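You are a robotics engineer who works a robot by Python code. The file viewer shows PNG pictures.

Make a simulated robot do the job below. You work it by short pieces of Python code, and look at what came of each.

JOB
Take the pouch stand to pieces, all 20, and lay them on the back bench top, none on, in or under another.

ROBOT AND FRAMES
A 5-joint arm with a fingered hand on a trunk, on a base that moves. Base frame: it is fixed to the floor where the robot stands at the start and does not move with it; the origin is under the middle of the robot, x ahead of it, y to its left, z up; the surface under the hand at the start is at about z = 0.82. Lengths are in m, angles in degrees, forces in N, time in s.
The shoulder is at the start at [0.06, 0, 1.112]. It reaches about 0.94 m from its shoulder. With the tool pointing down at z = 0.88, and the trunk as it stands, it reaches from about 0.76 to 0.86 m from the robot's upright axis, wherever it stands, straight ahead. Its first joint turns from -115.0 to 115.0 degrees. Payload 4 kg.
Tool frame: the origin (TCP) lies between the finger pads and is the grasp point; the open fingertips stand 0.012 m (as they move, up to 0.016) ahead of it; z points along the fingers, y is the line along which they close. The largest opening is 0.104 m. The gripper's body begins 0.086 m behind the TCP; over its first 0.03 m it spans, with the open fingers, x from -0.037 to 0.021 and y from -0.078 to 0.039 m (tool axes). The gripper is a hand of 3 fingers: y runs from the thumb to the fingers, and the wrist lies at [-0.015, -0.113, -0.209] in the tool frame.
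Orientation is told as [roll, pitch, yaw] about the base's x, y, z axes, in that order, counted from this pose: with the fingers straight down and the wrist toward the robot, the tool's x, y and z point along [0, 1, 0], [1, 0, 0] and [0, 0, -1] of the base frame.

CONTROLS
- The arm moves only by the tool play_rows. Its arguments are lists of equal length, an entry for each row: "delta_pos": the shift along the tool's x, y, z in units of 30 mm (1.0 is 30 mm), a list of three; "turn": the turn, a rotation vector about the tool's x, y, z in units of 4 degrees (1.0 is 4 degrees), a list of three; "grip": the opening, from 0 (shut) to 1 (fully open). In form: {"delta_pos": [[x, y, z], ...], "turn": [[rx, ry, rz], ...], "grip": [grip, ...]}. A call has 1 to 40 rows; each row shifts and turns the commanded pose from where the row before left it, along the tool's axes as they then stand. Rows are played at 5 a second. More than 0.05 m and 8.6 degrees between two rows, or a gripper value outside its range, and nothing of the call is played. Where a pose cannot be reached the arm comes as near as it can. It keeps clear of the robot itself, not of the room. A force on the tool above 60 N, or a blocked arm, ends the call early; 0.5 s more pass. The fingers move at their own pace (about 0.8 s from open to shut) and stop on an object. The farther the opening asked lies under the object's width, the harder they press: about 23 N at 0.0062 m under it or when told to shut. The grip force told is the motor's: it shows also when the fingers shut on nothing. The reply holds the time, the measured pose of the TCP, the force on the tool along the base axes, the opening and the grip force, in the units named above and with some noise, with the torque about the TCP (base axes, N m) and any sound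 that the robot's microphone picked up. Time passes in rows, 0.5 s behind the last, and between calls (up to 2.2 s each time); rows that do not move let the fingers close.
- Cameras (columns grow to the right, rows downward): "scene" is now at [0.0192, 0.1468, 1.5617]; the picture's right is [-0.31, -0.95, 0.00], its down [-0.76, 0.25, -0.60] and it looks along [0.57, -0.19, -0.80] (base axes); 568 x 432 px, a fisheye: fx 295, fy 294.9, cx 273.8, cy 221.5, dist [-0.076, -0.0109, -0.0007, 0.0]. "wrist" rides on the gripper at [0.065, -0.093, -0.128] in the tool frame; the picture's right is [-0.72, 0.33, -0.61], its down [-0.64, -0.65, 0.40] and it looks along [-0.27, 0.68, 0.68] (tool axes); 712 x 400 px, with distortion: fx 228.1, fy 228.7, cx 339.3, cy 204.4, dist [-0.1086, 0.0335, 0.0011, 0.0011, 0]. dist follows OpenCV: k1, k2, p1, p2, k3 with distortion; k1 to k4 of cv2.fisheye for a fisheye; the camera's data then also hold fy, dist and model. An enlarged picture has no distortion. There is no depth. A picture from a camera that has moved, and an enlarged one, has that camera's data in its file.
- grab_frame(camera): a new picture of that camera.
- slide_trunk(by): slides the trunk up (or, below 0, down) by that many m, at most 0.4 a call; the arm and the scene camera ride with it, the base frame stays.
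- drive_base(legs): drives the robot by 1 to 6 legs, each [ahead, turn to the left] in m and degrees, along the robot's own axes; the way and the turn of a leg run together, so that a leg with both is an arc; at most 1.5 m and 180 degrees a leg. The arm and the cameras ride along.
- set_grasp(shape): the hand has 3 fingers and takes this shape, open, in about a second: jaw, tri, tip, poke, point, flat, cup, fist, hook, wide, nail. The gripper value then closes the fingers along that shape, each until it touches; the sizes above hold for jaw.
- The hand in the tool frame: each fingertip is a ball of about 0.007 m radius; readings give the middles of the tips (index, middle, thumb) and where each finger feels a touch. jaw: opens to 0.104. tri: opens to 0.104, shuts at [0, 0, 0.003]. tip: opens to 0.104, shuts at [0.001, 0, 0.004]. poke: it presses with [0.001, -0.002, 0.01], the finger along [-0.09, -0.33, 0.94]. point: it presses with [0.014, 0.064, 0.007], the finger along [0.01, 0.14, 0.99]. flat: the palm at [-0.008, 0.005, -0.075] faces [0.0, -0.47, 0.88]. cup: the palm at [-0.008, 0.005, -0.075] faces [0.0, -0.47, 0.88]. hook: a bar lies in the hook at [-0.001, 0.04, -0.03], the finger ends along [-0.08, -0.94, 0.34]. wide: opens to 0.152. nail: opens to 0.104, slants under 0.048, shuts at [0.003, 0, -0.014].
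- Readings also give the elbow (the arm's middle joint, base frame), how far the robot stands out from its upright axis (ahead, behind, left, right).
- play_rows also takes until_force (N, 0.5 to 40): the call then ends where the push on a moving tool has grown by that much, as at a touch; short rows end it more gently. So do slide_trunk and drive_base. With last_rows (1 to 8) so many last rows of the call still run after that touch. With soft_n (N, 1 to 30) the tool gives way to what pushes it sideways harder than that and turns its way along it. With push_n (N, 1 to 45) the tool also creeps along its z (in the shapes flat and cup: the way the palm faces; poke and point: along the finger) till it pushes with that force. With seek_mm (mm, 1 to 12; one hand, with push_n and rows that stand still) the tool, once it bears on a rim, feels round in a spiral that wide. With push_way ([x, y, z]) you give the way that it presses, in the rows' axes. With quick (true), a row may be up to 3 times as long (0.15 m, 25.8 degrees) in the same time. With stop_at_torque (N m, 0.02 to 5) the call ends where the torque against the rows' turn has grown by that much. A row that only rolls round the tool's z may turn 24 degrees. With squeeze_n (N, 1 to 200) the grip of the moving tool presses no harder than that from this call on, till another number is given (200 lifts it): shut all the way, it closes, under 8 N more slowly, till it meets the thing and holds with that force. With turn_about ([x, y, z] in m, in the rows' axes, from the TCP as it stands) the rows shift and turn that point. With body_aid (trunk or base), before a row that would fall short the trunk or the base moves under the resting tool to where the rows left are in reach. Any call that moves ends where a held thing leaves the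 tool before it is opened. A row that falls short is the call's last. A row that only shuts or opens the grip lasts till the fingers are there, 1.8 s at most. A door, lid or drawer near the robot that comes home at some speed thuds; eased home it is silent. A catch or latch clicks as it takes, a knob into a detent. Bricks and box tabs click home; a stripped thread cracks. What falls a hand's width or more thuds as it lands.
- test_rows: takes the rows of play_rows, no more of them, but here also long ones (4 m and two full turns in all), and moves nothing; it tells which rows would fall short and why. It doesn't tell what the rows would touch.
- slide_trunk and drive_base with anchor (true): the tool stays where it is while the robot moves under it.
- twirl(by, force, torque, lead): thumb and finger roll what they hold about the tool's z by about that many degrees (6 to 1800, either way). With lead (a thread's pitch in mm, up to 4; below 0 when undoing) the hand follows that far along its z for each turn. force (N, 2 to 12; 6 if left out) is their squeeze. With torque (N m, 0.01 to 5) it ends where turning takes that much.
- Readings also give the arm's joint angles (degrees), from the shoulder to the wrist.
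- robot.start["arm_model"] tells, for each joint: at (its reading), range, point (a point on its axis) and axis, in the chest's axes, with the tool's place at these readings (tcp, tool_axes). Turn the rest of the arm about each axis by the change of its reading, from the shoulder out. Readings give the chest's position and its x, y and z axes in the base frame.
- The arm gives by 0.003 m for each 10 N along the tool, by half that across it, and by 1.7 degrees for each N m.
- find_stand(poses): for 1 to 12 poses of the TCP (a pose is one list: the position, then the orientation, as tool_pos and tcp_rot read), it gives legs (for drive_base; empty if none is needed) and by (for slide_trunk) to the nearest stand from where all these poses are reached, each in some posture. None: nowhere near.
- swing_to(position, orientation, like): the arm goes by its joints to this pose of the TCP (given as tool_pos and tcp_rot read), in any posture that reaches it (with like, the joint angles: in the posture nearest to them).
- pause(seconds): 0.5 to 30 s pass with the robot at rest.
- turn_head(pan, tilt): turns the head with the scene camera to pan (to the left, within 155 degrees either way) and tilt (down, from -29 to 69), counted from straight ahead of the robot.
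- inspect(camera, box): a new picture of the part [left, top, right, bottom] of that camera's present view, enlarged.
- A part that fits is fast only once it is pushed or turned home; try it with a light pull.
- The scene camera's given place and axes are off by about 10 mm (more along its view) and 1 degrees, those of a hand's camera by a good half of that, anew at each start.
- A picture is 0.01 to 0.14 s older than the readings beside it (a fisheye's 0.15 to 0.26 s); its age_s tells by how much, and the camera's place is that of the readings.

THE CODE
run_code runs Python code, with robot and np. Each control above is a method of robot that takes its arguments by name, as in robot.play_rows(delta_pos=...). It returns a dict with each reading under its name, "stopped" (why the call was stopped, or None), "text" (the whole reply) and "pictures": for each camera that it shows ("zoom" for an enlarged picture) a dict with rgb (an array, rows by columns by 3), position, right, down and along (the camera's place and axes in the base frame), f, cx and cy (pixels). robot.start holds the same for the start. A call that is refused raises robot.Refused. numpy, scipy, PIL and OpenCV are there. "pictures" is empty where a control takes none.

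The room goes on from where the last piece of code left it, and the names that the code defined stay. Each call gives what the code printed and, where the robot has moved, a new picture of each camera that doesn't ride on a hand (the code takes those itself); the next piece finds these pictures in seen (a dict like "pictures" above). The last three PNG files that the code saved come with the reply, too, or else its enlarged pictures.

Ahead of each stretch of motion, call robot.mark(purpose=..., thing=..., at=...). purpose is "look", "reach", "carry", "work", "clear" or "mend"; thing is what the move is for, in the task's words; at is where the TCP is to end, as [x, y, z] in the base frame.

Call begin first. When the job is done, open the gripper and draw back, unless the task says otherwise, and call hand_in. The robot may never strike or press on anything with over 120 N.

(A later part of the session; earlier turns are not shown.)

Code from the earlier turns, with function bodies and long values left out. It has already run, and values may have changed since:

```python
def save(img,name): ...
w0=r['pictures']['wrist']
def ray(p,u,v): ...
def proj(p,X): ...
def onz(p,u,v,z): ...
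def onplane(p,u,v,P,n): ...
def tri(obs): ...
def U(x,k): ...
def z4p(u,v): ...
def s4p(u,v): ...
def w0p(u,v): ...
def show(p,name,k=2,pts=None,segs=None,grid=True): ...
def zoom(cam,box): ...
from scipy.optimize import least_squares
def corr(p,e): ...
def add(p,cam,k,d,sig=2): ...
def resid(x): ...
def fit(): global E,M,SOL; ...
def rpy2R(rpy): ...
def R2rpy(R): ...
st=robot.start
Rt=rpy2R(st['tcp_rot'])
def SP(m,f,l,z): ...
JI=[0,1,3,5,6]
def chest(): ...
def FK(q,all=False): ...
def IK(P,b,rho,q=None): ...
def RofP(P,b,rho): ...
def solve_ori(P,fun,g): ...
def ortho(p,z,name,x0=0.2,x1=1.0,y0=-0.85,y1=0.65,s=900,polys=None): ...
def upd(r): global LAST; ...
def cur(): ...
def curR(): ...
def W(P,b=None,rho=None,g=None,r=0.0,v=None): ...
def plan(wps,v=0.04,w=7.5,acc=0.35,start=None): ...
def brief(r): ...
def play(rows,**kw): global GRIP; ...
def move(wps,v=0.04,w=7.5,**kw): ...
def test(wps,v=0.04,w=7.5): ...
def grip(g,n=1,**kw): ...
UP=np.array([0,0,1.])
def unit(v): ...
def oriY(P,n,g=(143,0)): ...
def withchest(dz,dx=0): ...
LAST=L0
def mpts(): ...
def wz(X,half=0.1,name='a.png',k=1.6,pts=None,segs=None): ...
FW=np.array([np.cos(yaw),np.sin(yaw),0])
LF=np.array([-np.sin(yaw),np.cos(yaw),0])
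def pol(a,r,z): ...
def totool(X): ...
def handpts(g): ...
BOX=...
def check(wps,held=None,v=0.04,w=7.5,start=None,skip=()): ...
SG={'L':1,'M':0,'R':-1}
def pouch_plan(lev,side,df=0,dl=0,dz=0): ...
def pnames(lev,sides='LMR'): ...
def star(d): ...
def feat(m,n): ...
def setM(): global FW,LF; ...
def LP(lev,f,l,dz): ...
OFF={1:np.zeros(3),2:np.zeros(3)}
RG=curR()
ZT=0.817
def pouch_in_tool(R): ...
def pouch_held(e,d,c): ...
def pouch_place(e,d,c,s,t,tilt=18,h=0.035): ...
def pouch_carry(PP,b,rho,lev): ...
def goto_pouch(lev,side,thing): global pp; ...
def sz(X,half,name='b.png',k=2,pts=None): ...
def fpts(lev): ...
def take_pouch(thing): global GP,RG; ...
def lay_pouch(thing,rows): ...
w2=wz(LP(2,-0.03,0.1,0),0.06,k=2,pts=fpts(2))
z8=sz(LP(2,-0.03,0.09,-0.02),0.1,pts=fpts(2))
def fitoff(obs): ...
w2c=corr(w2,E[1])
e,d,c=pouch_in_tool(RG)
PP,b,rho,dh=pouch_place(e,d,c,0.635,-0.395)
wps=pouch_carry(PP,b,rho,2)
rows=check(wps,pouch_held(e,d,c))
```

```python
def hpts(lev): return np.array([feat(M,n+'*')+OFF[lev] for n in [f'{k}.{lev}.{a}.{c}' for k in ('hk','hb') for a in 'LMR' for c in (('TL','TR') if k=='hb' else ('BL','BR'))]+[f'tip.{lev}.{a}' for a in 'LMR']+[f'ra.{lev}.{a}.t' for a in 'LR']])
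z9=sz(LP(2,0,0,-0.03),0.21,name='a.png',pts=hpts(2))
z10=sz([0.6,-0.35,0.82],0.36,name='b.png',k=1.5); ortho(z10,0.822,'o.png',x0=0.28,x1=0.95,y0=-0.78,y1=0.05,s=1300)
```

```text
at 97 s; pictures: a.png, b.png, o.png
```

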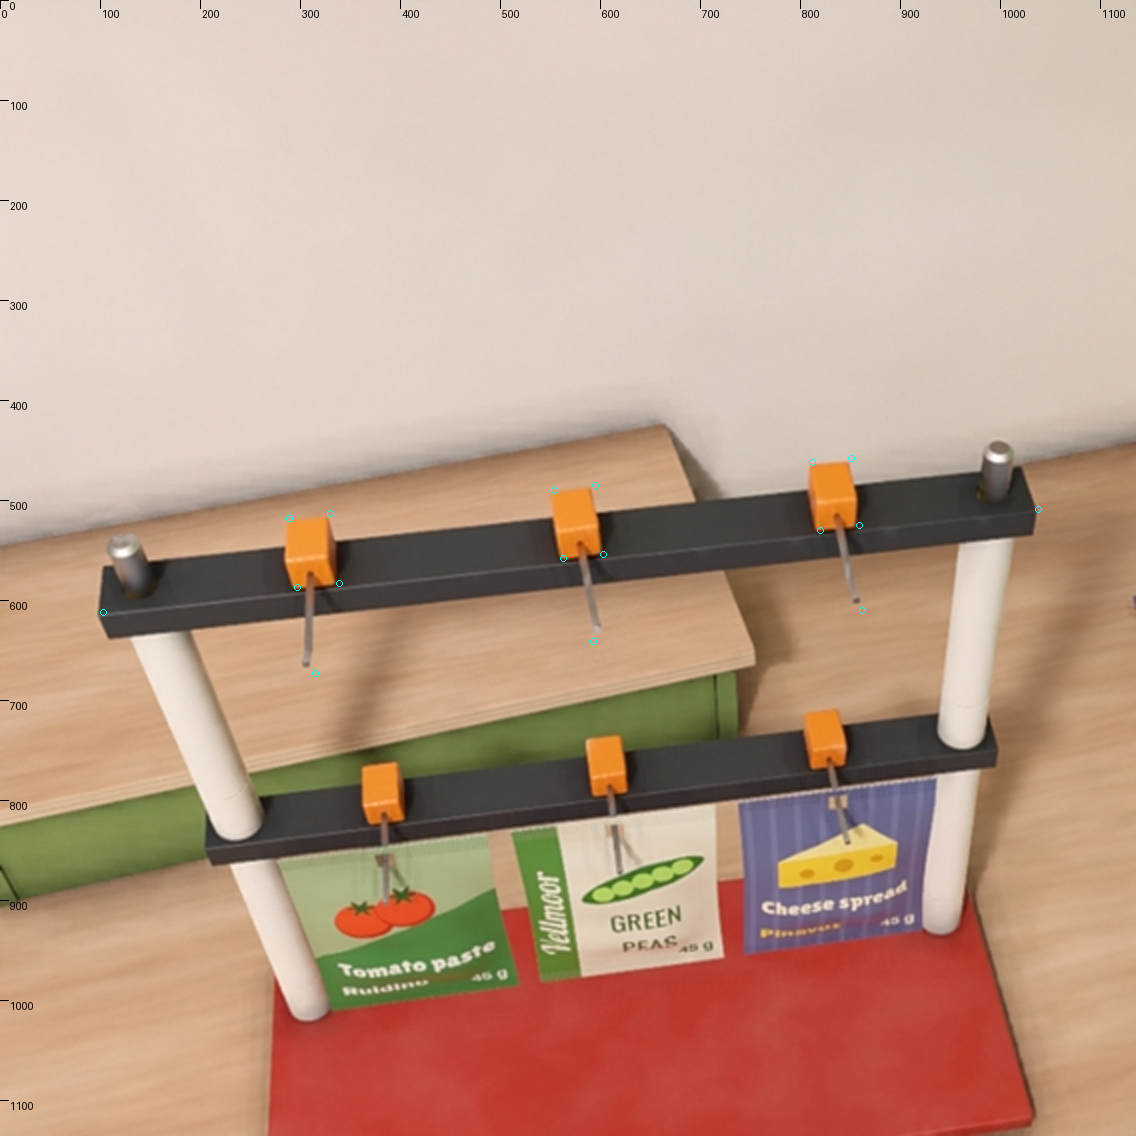

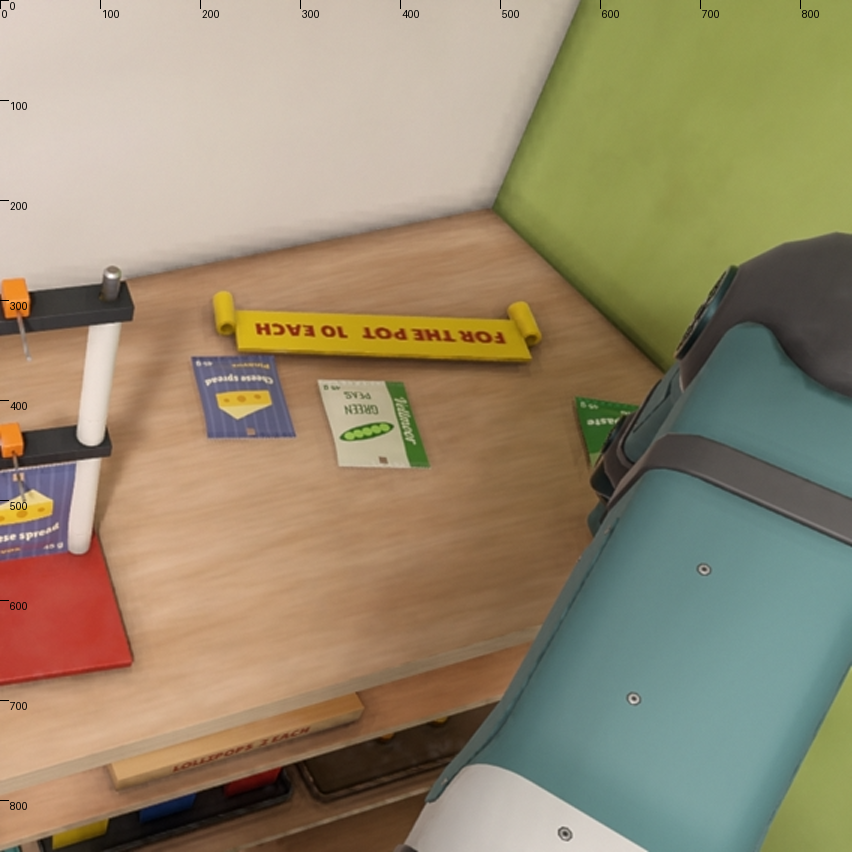

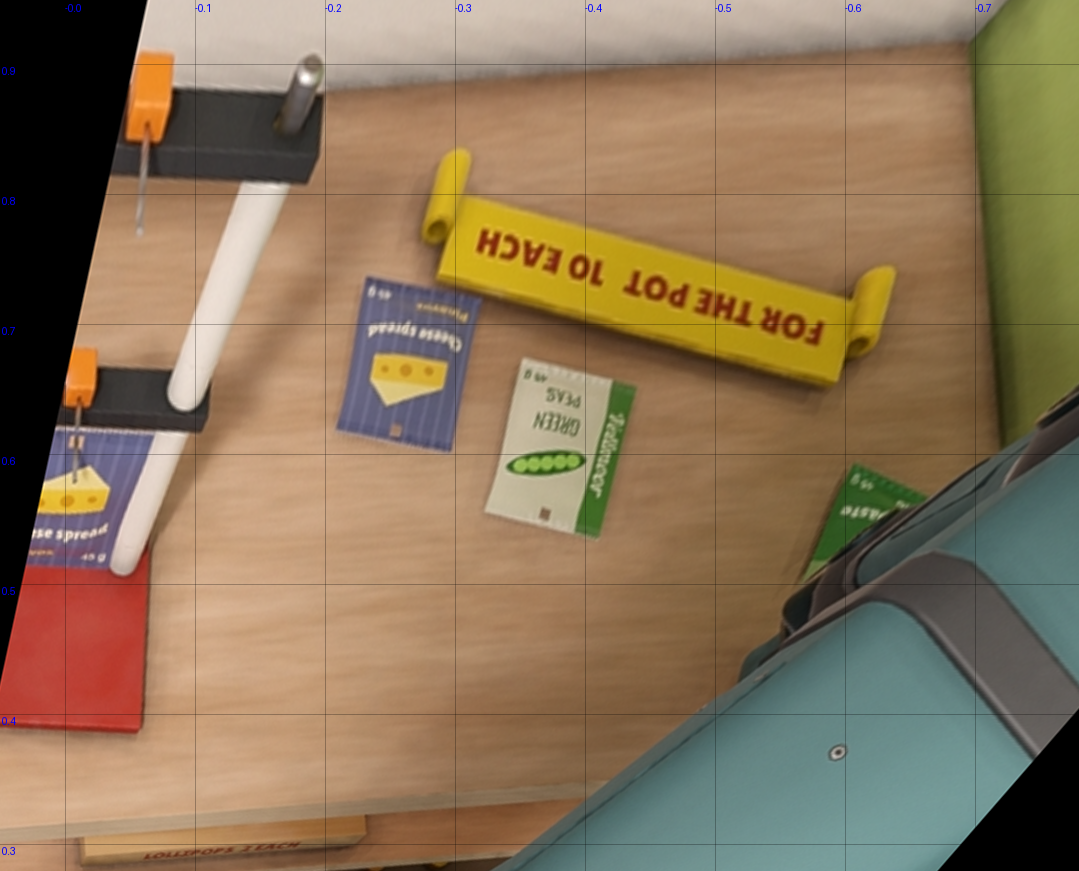

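```python
OFF[2]=np.array([0.003,0.0,0.0])
def hook_plan(lev,side,dz=0):
    n=unit(FW-0.12*UP); out={}
    for k,z in dict(A=0.05,B=0.023,C=0.009,G=0.015).items():
        T=LP(lev,0.0014-0.0237,SG[side]*M['Sh']+0.001,z+dz); P=T+0.0237*FW
        for i in range(2):
            b,rho=oriY(P,n); R=RofP(P,b,rho); P=T-R@[0,-0.0237,0.003]
        out[k]=(P,b,rho)
    out['R']=R; return out
BOX['rods']=([0.44,-0.025,0.86],[0.50,0.275,1.0]); BOX['top']=([0.44,0.0,1.12],[0.51,0.25,1.16])
hp=hook_plan(2,'R'); print(hp); A=hp['A']
robot.mark(purpose='reach',thing='the upper right hook',at=list(hp['G'][0]))
wps=[W(pol(-40,0.58,1.03),145,115,0.25,r=0.1),W([0.45,-0.13,A[0][2]+0.035],146,15,r=0.08),W(A[0]+[-0.002,-0.015,0.018],A[1],A[2],0.32,r=0.02),W(*A)]
rows=check(wps)
```

```text
{'A': (array([0.4961, 0.0244, 1.1921]), np.float64(149.77694190412794), np.float64(4.418547891501532)), 'B': (array([0.4961, 0.0244, 1.1651]), np.float64(149.77695507316542), np.float64(4.418125870430838)), 'C': (array([0.4961, 0.0244, 1.1511]), np.float64(149.77696190144923), np.float64(4.41790704516329)), 'G': (array([0.4961, 0.0244, 1.1571]), np.float64(149.77695897650347), np.float64(4.418000826188462)), 'R': array([[ 0.0538,  0.9917, -0.117 ],
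       [ 0.9978, -0.0488,  0.0449],
       [ 0.0389, -0.1191, -0.9921]])}
31 rows [-1. -4. 90. -2.  4.] [ 50.  55. 120.  43. 171.] {'hand-table': (0.037, 0), 'hand-frame': (0.013, 31), 'hand-top': (0.019, 31)}
at 97 s; pictures: none, as the robot has not moved
```

```python
play(rows)
def tipsW(): return cur()[0]+np.array(LAST['fingertips'])@curR().T
w4=wz(LP(2,-0.01,-0.1,0.015),0.045,k=2,pts=np.vstack([hpts(2),tipsW()]))
z11=sz(LP(2,0,-0.1,0.02),0.08,pts=np.vstack([hpts(2),tipsW()]))
```

```text
t 104.2 P [0.4959, 0.0266, 1.1893] b,rho [150.    4.5] F [0.3, 0.6, 0.1] T [0.01, 0.0, 0.0] w 0.0306 gf 0.1 tips [[0.0057, 0.023, 0.0036], [-0.0113, 0.0231, 0.0043], [0.0003, -0.0238, 0.0033]] stop None ["joints allow a turn about the tool's z of: [0.0, 0.0]"]
at 104 s; pictures: scene, a.png, b.png
```

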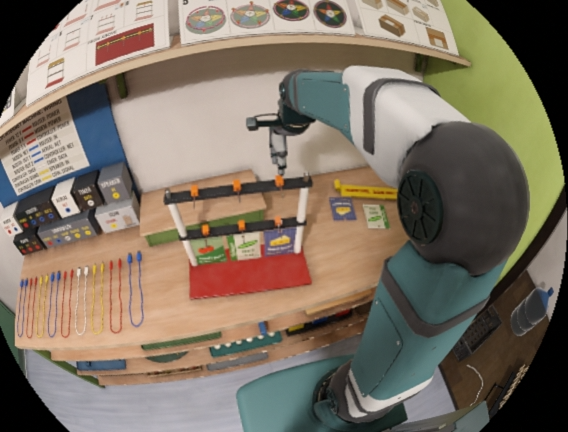

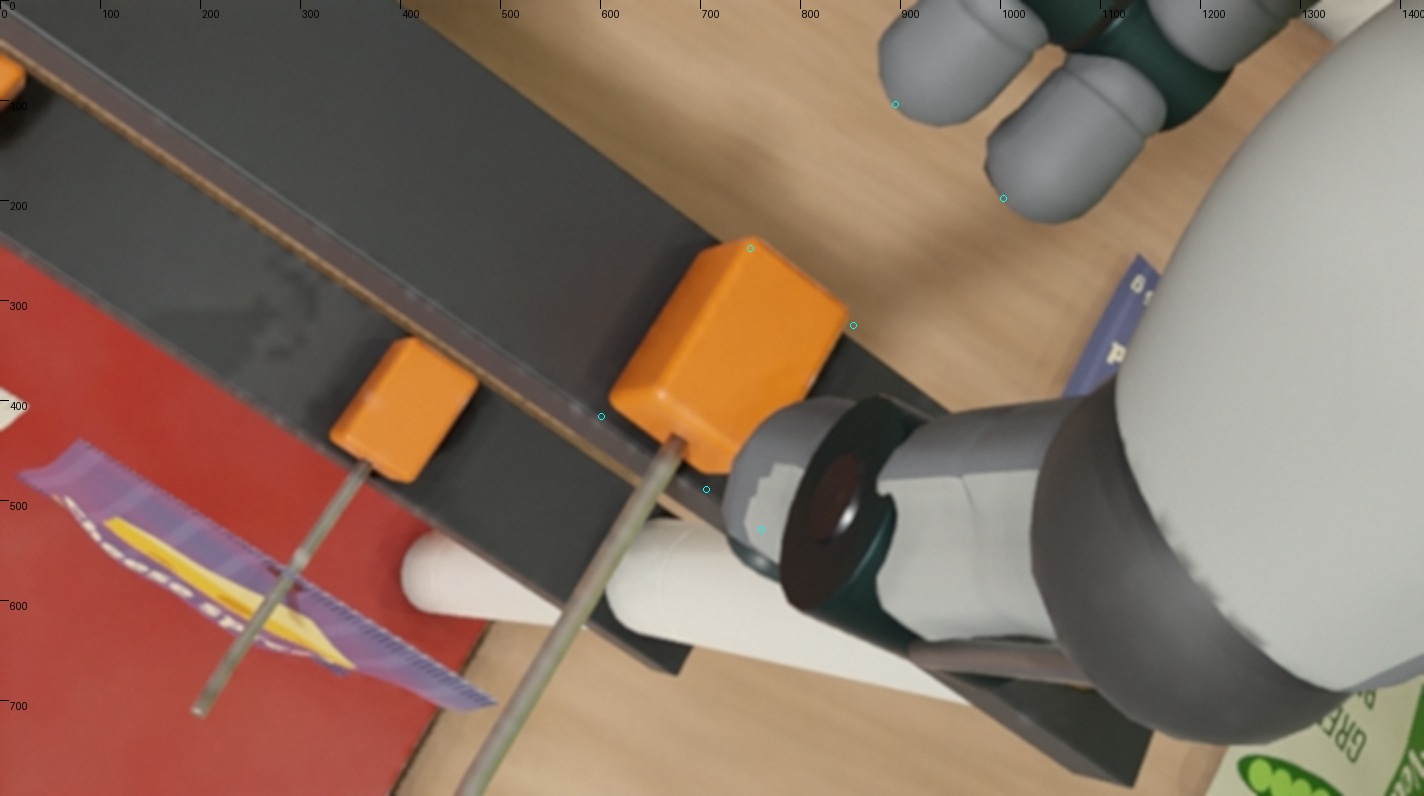

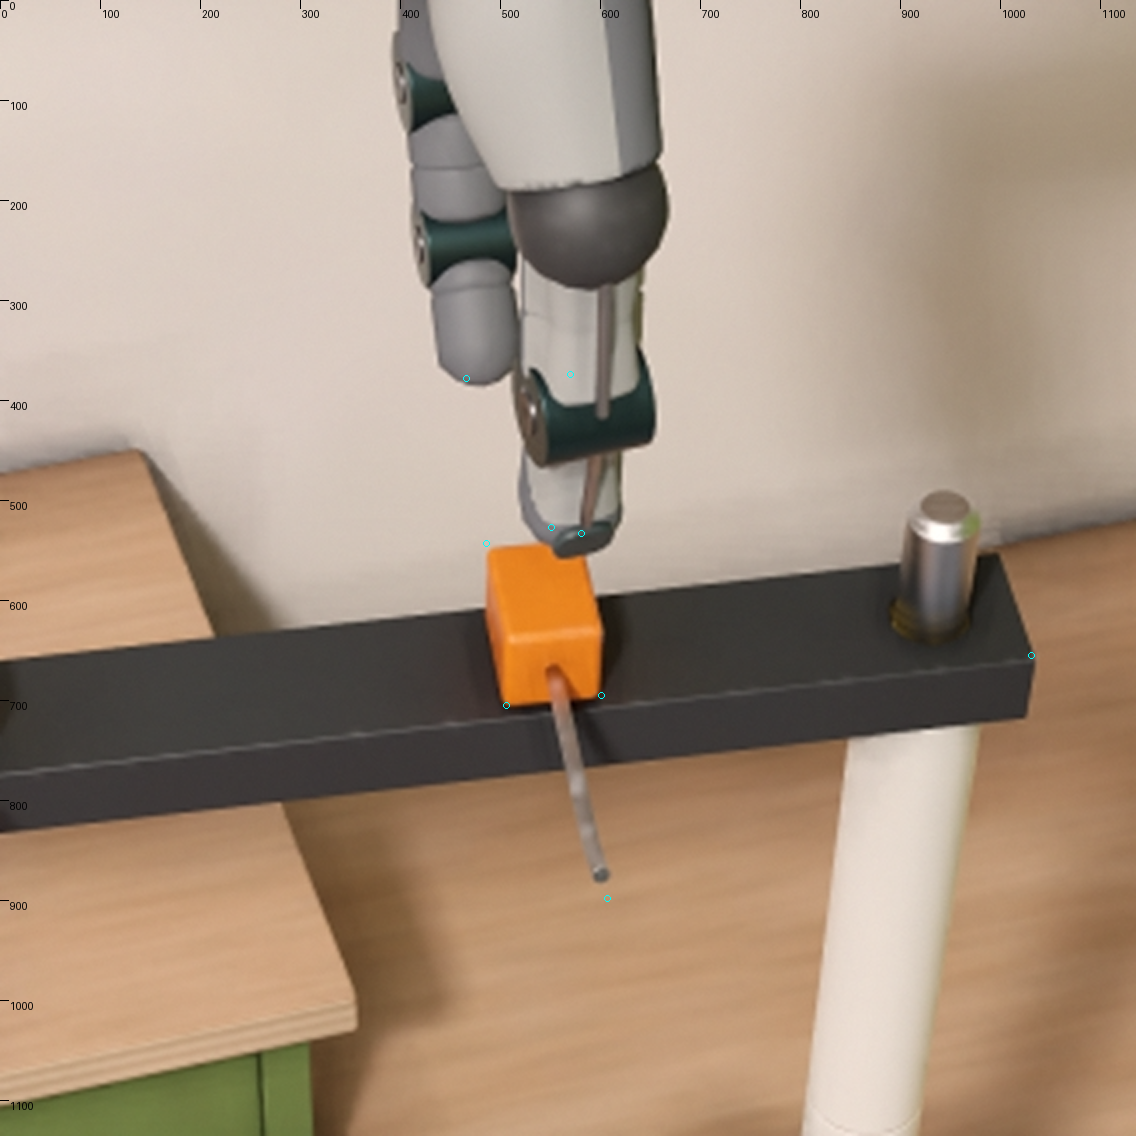

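```python
def camR(p):
    u,_,vt=np.linalg.svd(np.stack([p['right'],p['down'],p['along']],1)); return u@vt
CT=Rt.T@(w0['position']-np.array(st['tool_pos'])); CR=Rt.T@camR(w0); print(CT)
def settled():
    p=robot.grab_frame(camera='wrist')['pictures']['wrist']; R=camR(p)@CR.T; return p['position']-R@CT,R
for i in range(3):
    P,R=settled(); print(P,R2rpy(R))
print(LAST['tool_pos'],LAST['tcp_rot'],LAST['chest position'], FK(np.array(LAST['joint angles'])[JI])[0])
```

```text
[ 0.0661 -0.0914 -0.1325]
[0.4964 0.0262 1.1878] [ 2.2286  7.0136 -2.5978]
[0.4964 0.0262 1.1878] [ 2.2286  7.0136 -2.5978]
[0.4964 0.0262 1.1878] [ 2.2286  7.0136 -2.5978]
[0.4959, 0.0266, 1.1893] [2.2, 7.1, -2.7] [-0.0598, 0.0005, 1.1566] [0.4969 0.0269 1.191 ]
at 104 s; pictures: none, as the robot has not moved
```

```python
move([W(*hp['B'])],v=0.015)
print(settled()[0])
move([W(hp['C'][0]-[0,0,0.003],*hp['C'][1:])],v=0.002,until_force=1.5)
print(settled()[0], tipsW(), M['zr2'])
w4=wz(LP(2,-0.01,-0.1,0.015),0.04,k=2,pts=np.vstack([hpts(2),tipsW()]))
z11=sz(LP(2,0,-0.1,0.02),0.08,pts=np.vstack([hpts(2),tipsW()]))
```

```text
t 105.2 P [0.497, 0.025, 1.1651] b,rho [150.1   4.4] F [0.8, -0.1, 0.2] T [0.01, -0.04, -0.04] w 0.0306 gf 0.0 tips [[0.0057, 0.023, 0.0036], [-0.0113, 0.0231, 0.0043], [0.0003, -0.0238, 0.0033]] stop None ["joints allow a turn about the tool's z of: [0.0, 0.0]"]
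[0.4967 0.0234 1.1628]
t 107.5 P [0.4956, 0.0233, 1.155] b,rho [149.6   4.2] F [0.2, 0.2, 0.7] T [0.02, -0.01, 0.03] w 0.0342 gf 0.0 tips [[0.0057, 0.023, 0.0036], [-0.0113, 0.0231, 0.0043], [0.0001, -0.0247, 0.0029]] stop stopped in row 9: the force on the tool changed by as much as was asked; the commanded pose now lies on the row's line, as far along as the tool got ['touch: [-, -, [0.0033, -0.0277, 0.0117]]', "joints allow a turn about the tool's z of: [0.0, 0.0]", "stopped in row 9: the force on the tool changed by as much as was asked; the commanded pose now lies on the row's line, as far along as the tool got"]
[0.4945 0.0229 1.1521] [[0.5183 0.028  1.149 ]
 [0.5174 0.0111 1.1477]
 [0.4708 0.0247 1.155 ]] 1.1419401696097118
at 107 s; pictures: scene, a.png, b.png
```

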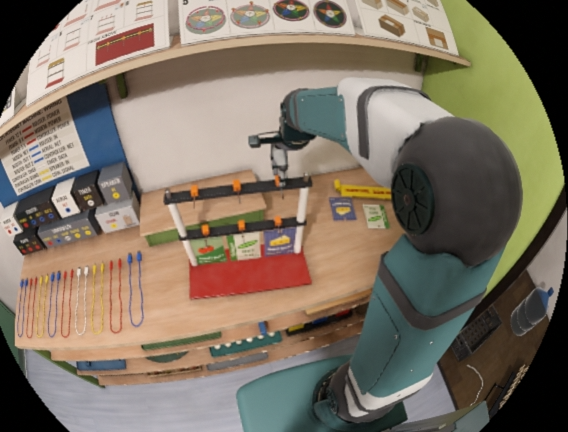

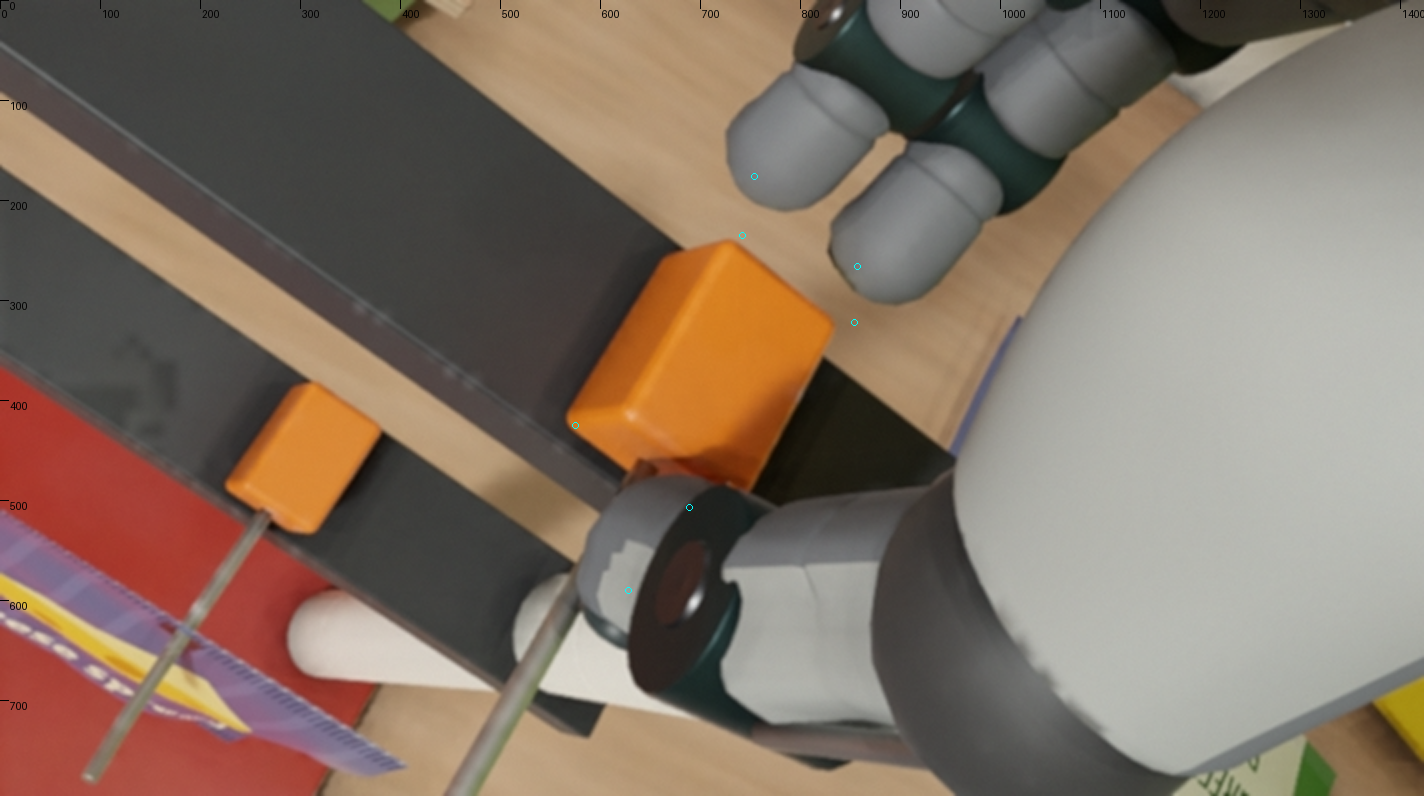

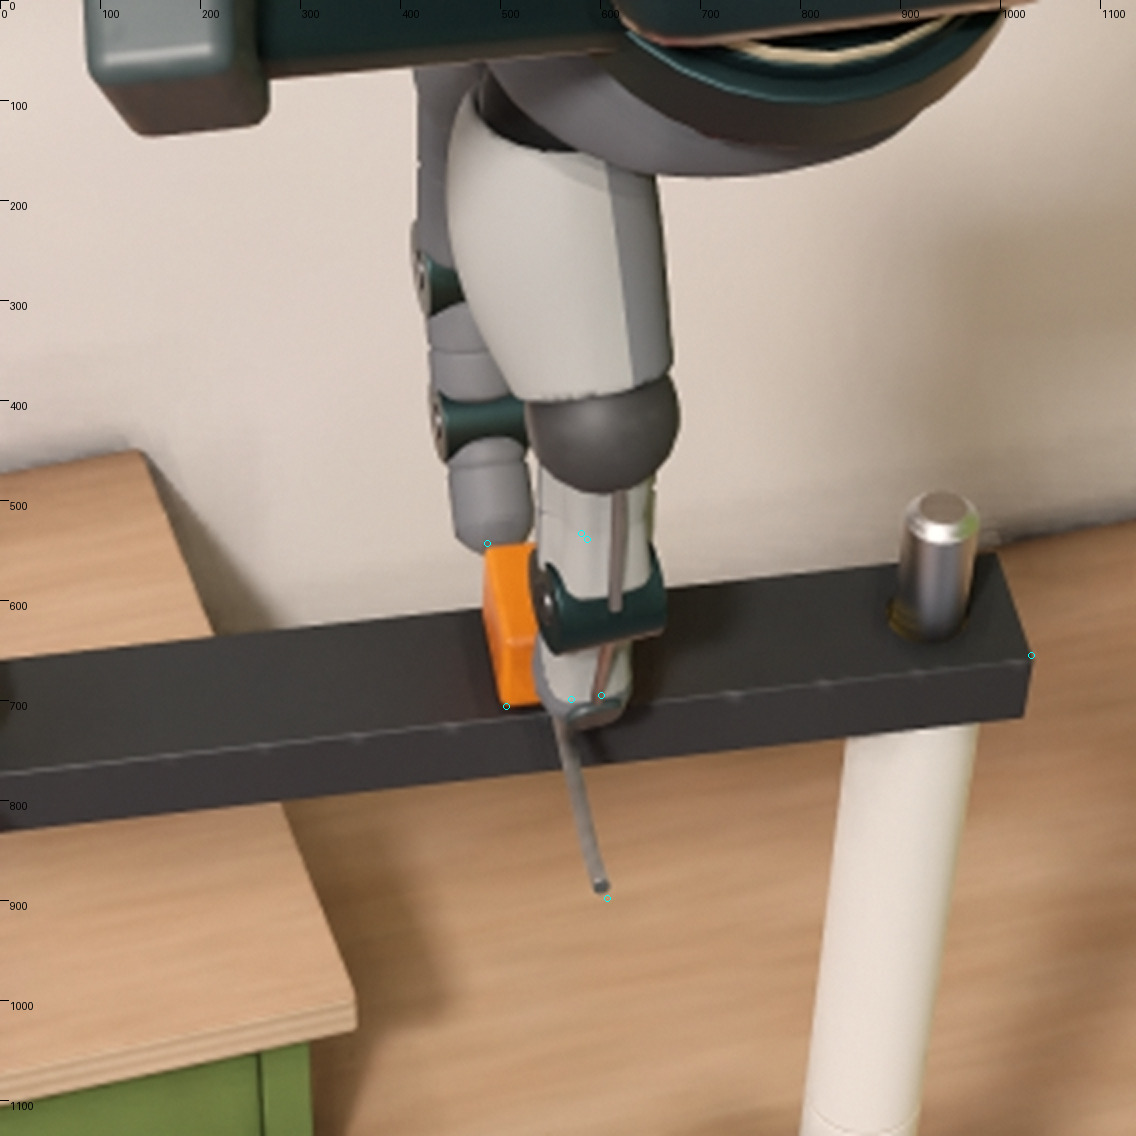

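```python
P=cur()[0]
rows=plan([W(P+0.003*LF+0.0012*UP)],v=0.01)[0]
def addgrip(rows,g,wait=1):
    for gg in [rows['grip'][-1]]*wait+[g]:
        rows['delta_pos'].append([0,0,0]); rows['turn'].append([0,0,0]); rows['grip'].append(gg)
    return rows
r=play(addgrip(rows,0.0,0),squeeze_n=12)
w4=wz(LP(2,-0.01,-0.1,0.015),0.04,k=1.5)
```

```text
t 108.9 P [0.4962, 0.0261, 1.1572] b,rho [149.5   4.5] F [-0.6, -0.8, 1.7] T [0.03, 0.01, -0.02] w 0.0191 gf 7.8 tips [[0.0061, 0.0134, 0.0048], [-0.0117, 0.0139, 0.0041], [-0.0006, -0.0203, 0.0027]] stop None ['touch: [[0.0066, 0.0087, 0.0049], [-0.0069, 0.0087, 0.0051], [0.0004, -0.0167, 0.0063]]', "joints allow a turn about the tool's z of: [0.0, 0.0]"]
at 109 s; pictures: scene, a.png
```

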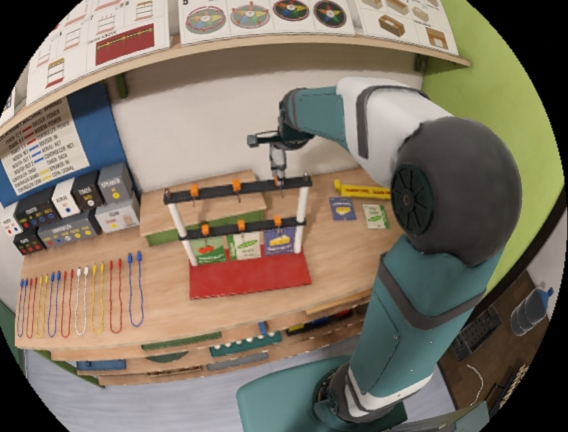

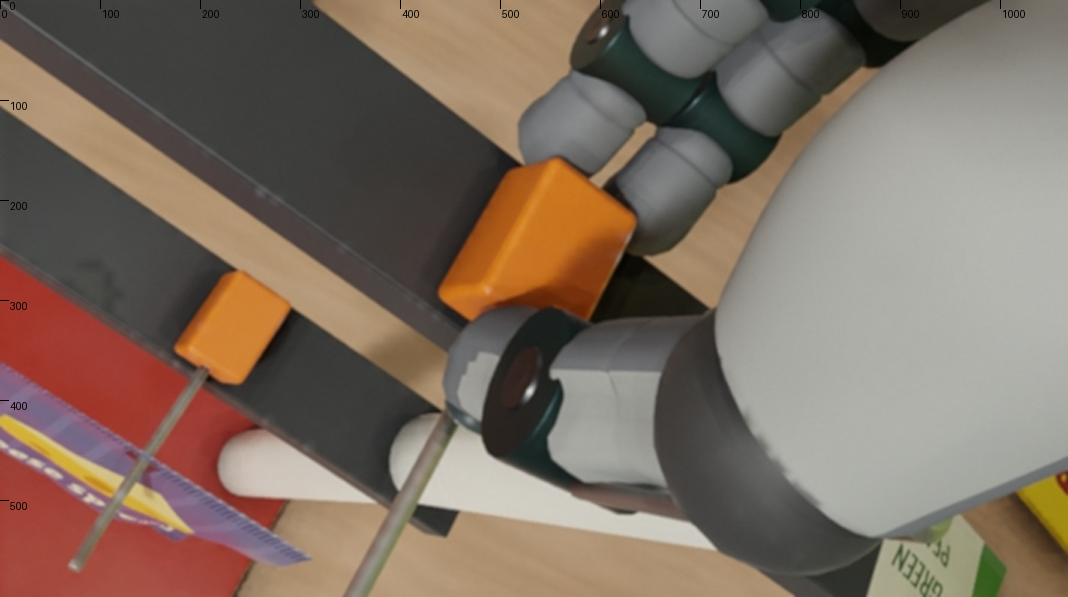

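```python
P=cur()[0]; RG=curR(); b,rho=cur()[1:]
robot.mark(purpose='work',thing='the upper right hook: pull it out of the rail',at=list(P+0.032*UP))
move([W(P+0.032*UP-0.001*FW)],v=0.008,until_force=6)
w4=wz(cur()[0]-0.01*UP,0.05,k=1.5)
z11=sz(LP(2,0,-0.1,0.02),0.08,k=1.5)
```

```text
t 110.9 P [0.496, 0.0265, 1.1886] b,rho [149.6   4.5] F [0.1, 0.1, 0.7] T [-0.02, 0.0, -0.01] w 0.0188 gf 8.4 tips [[0.0061, 0.0134, 0.0048], [-0.0117, 0.0139, 0.0041], [0.0002, -0.0191, 0.0025]] stop None ['touch: [[0.0065, 0.0107, 0.0057], [-0.007, 0.0105, 0.0048], [-0.0003, -0.0135, 0.0044]]', "joints allow a turn about the tool's z of: [0.0, 0.0]"]
at 111 s; pictures: scene, a.png, b.png
```

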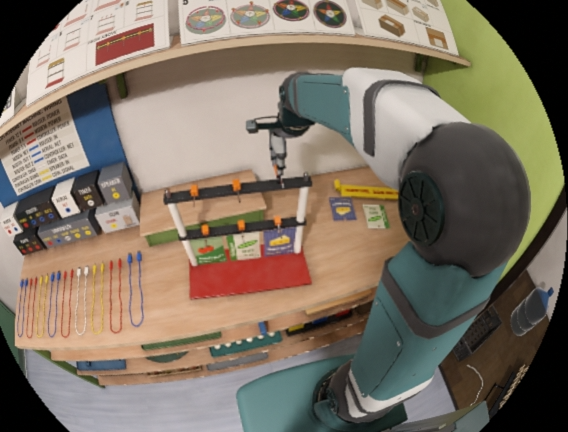

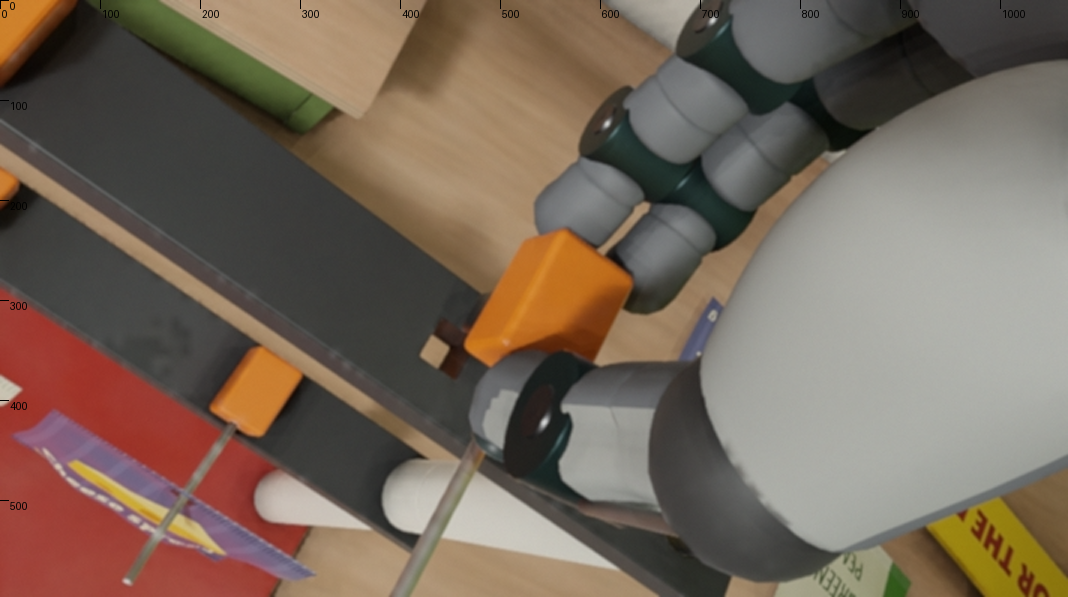

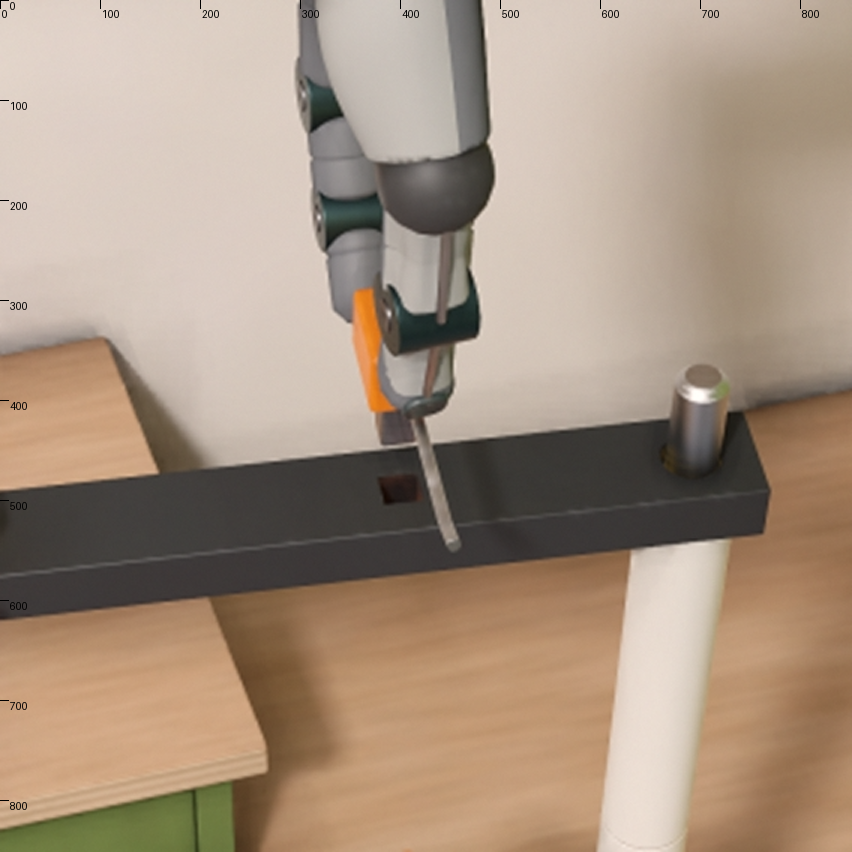

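```python
def hook_in_tool(R):
    f,l,u=R.T@FW,R.T@LF,R.T@UP; c=-0.002*f+0.001*l-0.0075*u
    pts=[c+a*f+b_*l+z*u for a in(-.012,.012) for b_ in(-.008,.008) for z in(-.008,.008)]+[c+a*f+b_*l-0.024*u for a in(-.004,.004) for b_ in(-.004,.004)]+[c-0.06*f-0.001*u,c-0.035*f-0.003*u]
    return f,l,u,c,np.array(pts)
def hook_place(hk,xy,roll):
    f,l,u,c,pts=hk; P=np.array([xy[0],xy[1],ZT+0.025]); th=np.radians(roll)
    b,rho=solve_ori(P,lambda R:[(R@f)[2],(R@l)[2]-np.sin(th)],(130,roll*1.2)); R=RofP(P,b,rho)
    H=handpts(0.3); lo=(pts@R.T)[:,2].min(); hl=((H[:,:3]@R.T)[:,2]-H[:,3]).min()
    P[2]=ZT-min(lo,hl-0.002); print('place',P,b,rho,'hook low',lo,'hand low',hl,'rod to',P+R@pts[-2],'peg',P+R@pts[8]); return P,b,rho
hk=hook_in_tool(RG); PP,b,rho=hook_place(hk,(0.52,-0.16),55)
P=cur()[0]
wps=[W(P+[-0.012,-0.03,0.022],r=0.02),W([0.49,-0.16,P[2]+0.01],145,25,r=0.07),W(PP+[0,-0.005,0.07],b,rho,r=0.03),W(PP+[0,0,0.008],b,rho,v=0.025)]
rows=check(wps,hk[4])
```

```text
place [ 0.52   -0.16    0.8389] 117.93364636590921 72.24194699215099 hook low -0.0205251235298414 hand low -0.01990689681354303 rod to [ 0.5127 -0.098   0.8349] peg [ 0.542  -0.1485  0.8184]
18 rows [ -1.   1. 106. -64.   4.] [ 22.  57. 133.  42.  72.] {'hand-table': (0.011, 18), 'hand-frame': (0.011, 0), 'hand-top': (0.016, 0), 'held-table': (0.009, 18), 'held-frame': (-0.008, 0), 'held-base': (0.035, 18), 'held-top': (-0.003, 0)}
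at 111 s; pictures: none, as the robot has not moved
```

```python
wps[0]['P'][2]+=0.006; wps[1]['P'][2]+=0.006
robot.mark(purpose='carry',thing='the upper right hook',at=list(PP))
r=move(wps)
if not r['stopped']: move([W(PP-[0,0,0.008],b,rho)],v=0.002,until_force=1.5)
w4=wz(cur()[0]-0.01*UP,0.06,k=1.5)
```

```text
t 115.0 P [0.521, -0.1624, 0.8468] b,rho [117.7  72.3] F [-0.9, -0.3, 0.8] T [0.0, -0.02, 0.0] w 0.0133 gf 9.3 tips [[0.0068, 0.0146, 0.0053], [-0.011, 0.0104, 0.003], [-0.0004, -0.0172, 0.0027]] stop None ['touch: [[0.0065, 0.01, 0.0053], [-0.0048, 0.01, 0.0039], [0.0003, -0.0123, 0.0041]]', "joints allow a turn about the tool's z of: [0.0, 0.0]"]
t 116.9 P [0.5197, -0.1598, 0.8406] b,rho [117.8  72.4] F [-0.3, 0.7, 0.2] T [0.0, -0.04, 0.05] w 0.0146 gf 11.3 tips [[0.0058, 0.0135, 0.0044], [-0.0126, 0.0101, 0.003], [-0.0004, -0.0172, 0.0027]] stop stopped in row 7: the force on the tool changed by as much as was asked; the commanded pose now lies on the row's line, as far along as the tool got ['touch: [[0.0057, 0.01, 0.0047], [-0.0057, 0.0103, 0.0024], [0.0001, -0.0124, 0.0039]]', "joints allow a turn about the tool's z of: [0.0, 0.0]", "stopped in row 7: the force on the tool changed by as much as was asked; the commanded pose now lies on the row's line, as far along as the tool got"]
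at 117 s; pictures: scene, a.png
```

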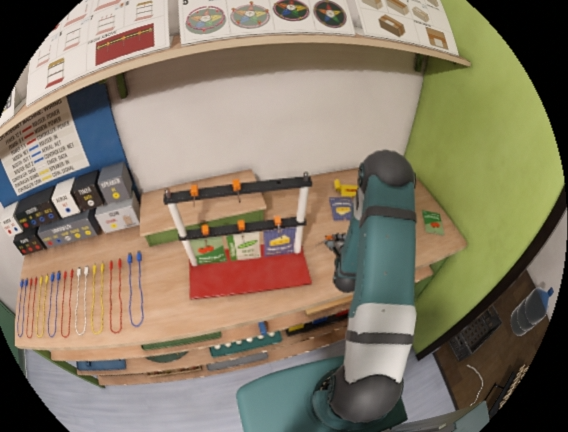

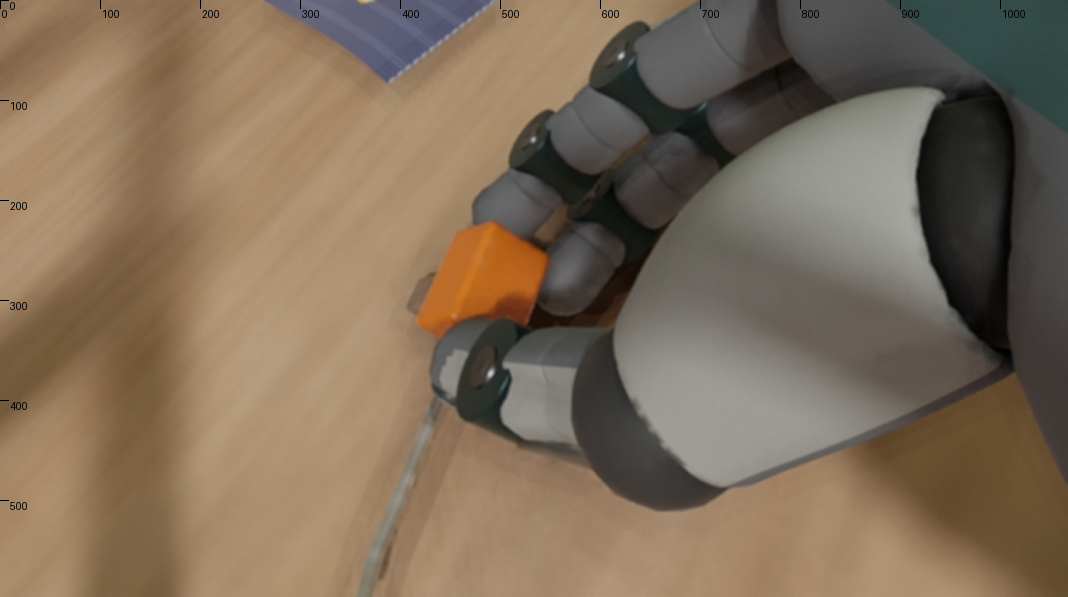

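```python
ZT=0.819; BOX['table'][1][2]=ZT
OFF[2]=np.array([0.001,0.002,0.0])
def hook_plan(lev,side,dl=0,df=0):
    n=unit(FW-0.12*UP); out={}
    for k,z in dict(A=0.045,B=0.024,G=0.0148).items():
        T=LP(lev,0.0014-0.0237+df,SG[side]*M['Sh']+0.002+dl,z); P=T+0.0237*FW
        for i in range(2):
            b,rho=oriY(P,n); R=RofP(P,b,rho); P=T-R@[0,-0.0237,0.003]
        out[k]=(P,b,rho)
    out['R']=R; return out
def release(thing,g,up=0.04,back=0.015):
    P=cur()[0]; zt=curR()[:,2]; Q=P+up*UP-back*zt
    robot.mark(purpose='clear',thing=thing,at=list(Q))
    rows=plan([W(P,g=g),W(Q)],v=0.025)[0]
    i=next(i for i,x in enumerate(rows['grip']) if abs(x-g)<1e-6)
    for k,val in (('delta_pos',[0,0,0]),('turn',[0,0,0]),('grip',g)): rows[k].insert(0,val)
    rows['grip']=[g]*len(rows['grip'])
    return play(rows)
release('the upper right hook',0.4)
w4=wz(PP,0.07,k=1.5,name='c.png')
hp=hook_plan(2,'M'); A=hp['A']
robot.mark(purpose='reach',thing='the upper middle hook',at=list(hp['G'][0]))
wps=[W([0.47,-0.17,A[0][2]+0.02],140,25,0.32,r=0.09),W(A[0]+[-0.004,-0.03,0.025],A[1],A[2],0.32,r=0.03),W(*A)]
rows=check(wps)
```

```text
t 119.6 P [0.5061, -0.1643, 0.8881] b,rho [117.8  72.1] F [0.2, 0.7, 0.5] T [0.01, -0.03, 0.01] w 0.0418 gf 0.2 tips [[0.0063, 0.0284, 0.0035], [-0.0115, 0.028, 0.0039], [0.0001, -0.0298, 0.0027]] stop None ["joints allow a turn about the tool's z of: [0.0, 0.0]"]
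18 rows [-11.  -3. 104. -62.  18.] [ 23.  49. 136.  41.  72.] {'hand-table': (0.049, 0), 'hand-frame': (0.007, 18), 'hand-top': (0.015, 18)}
at 120 s; pictures: scene, c.png
```

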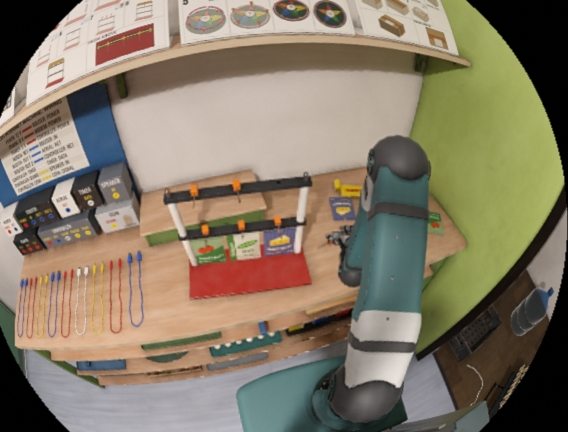

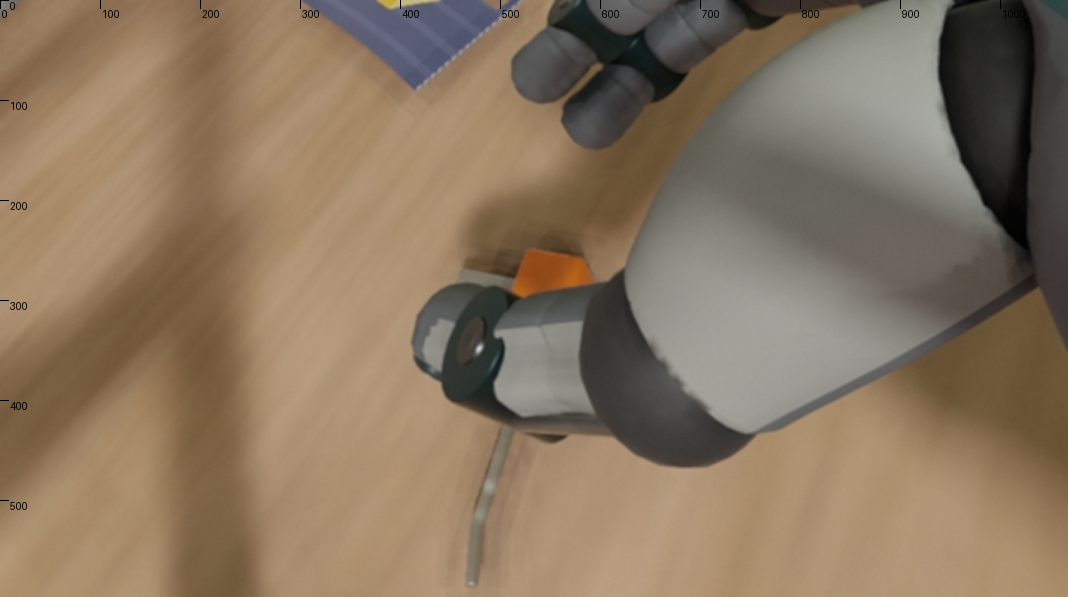

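```python
play(rows)
w4=wz(LP(2,-0.01,0,0.02),0.05,k=1.5,pts=np.vstack([hpts(2),tipsW()]))
z11=sz(LP(2,0,0,0.02),0.08,pts=np.vstack([hpts(2),tipsW()]))
```

```text
t 123.7 P [0.5, 0.126, 1.188] b,rho [148.9  17.7] F [-0.2, 1.0, -0.2] T [0.01, 0.01, -0.01] w 0.0323 gf 0.1 tips [[0.0059, 0.0237, 0.0038], [-0.0111, 0.0229, 0.0043], [-0.0004, -0.0245, 0.0032]] stop None ["joints allow a turn about the tool's z of: [0.0, 0.0]"]
at 124 s; pictures: scene, a.png, b.png
```

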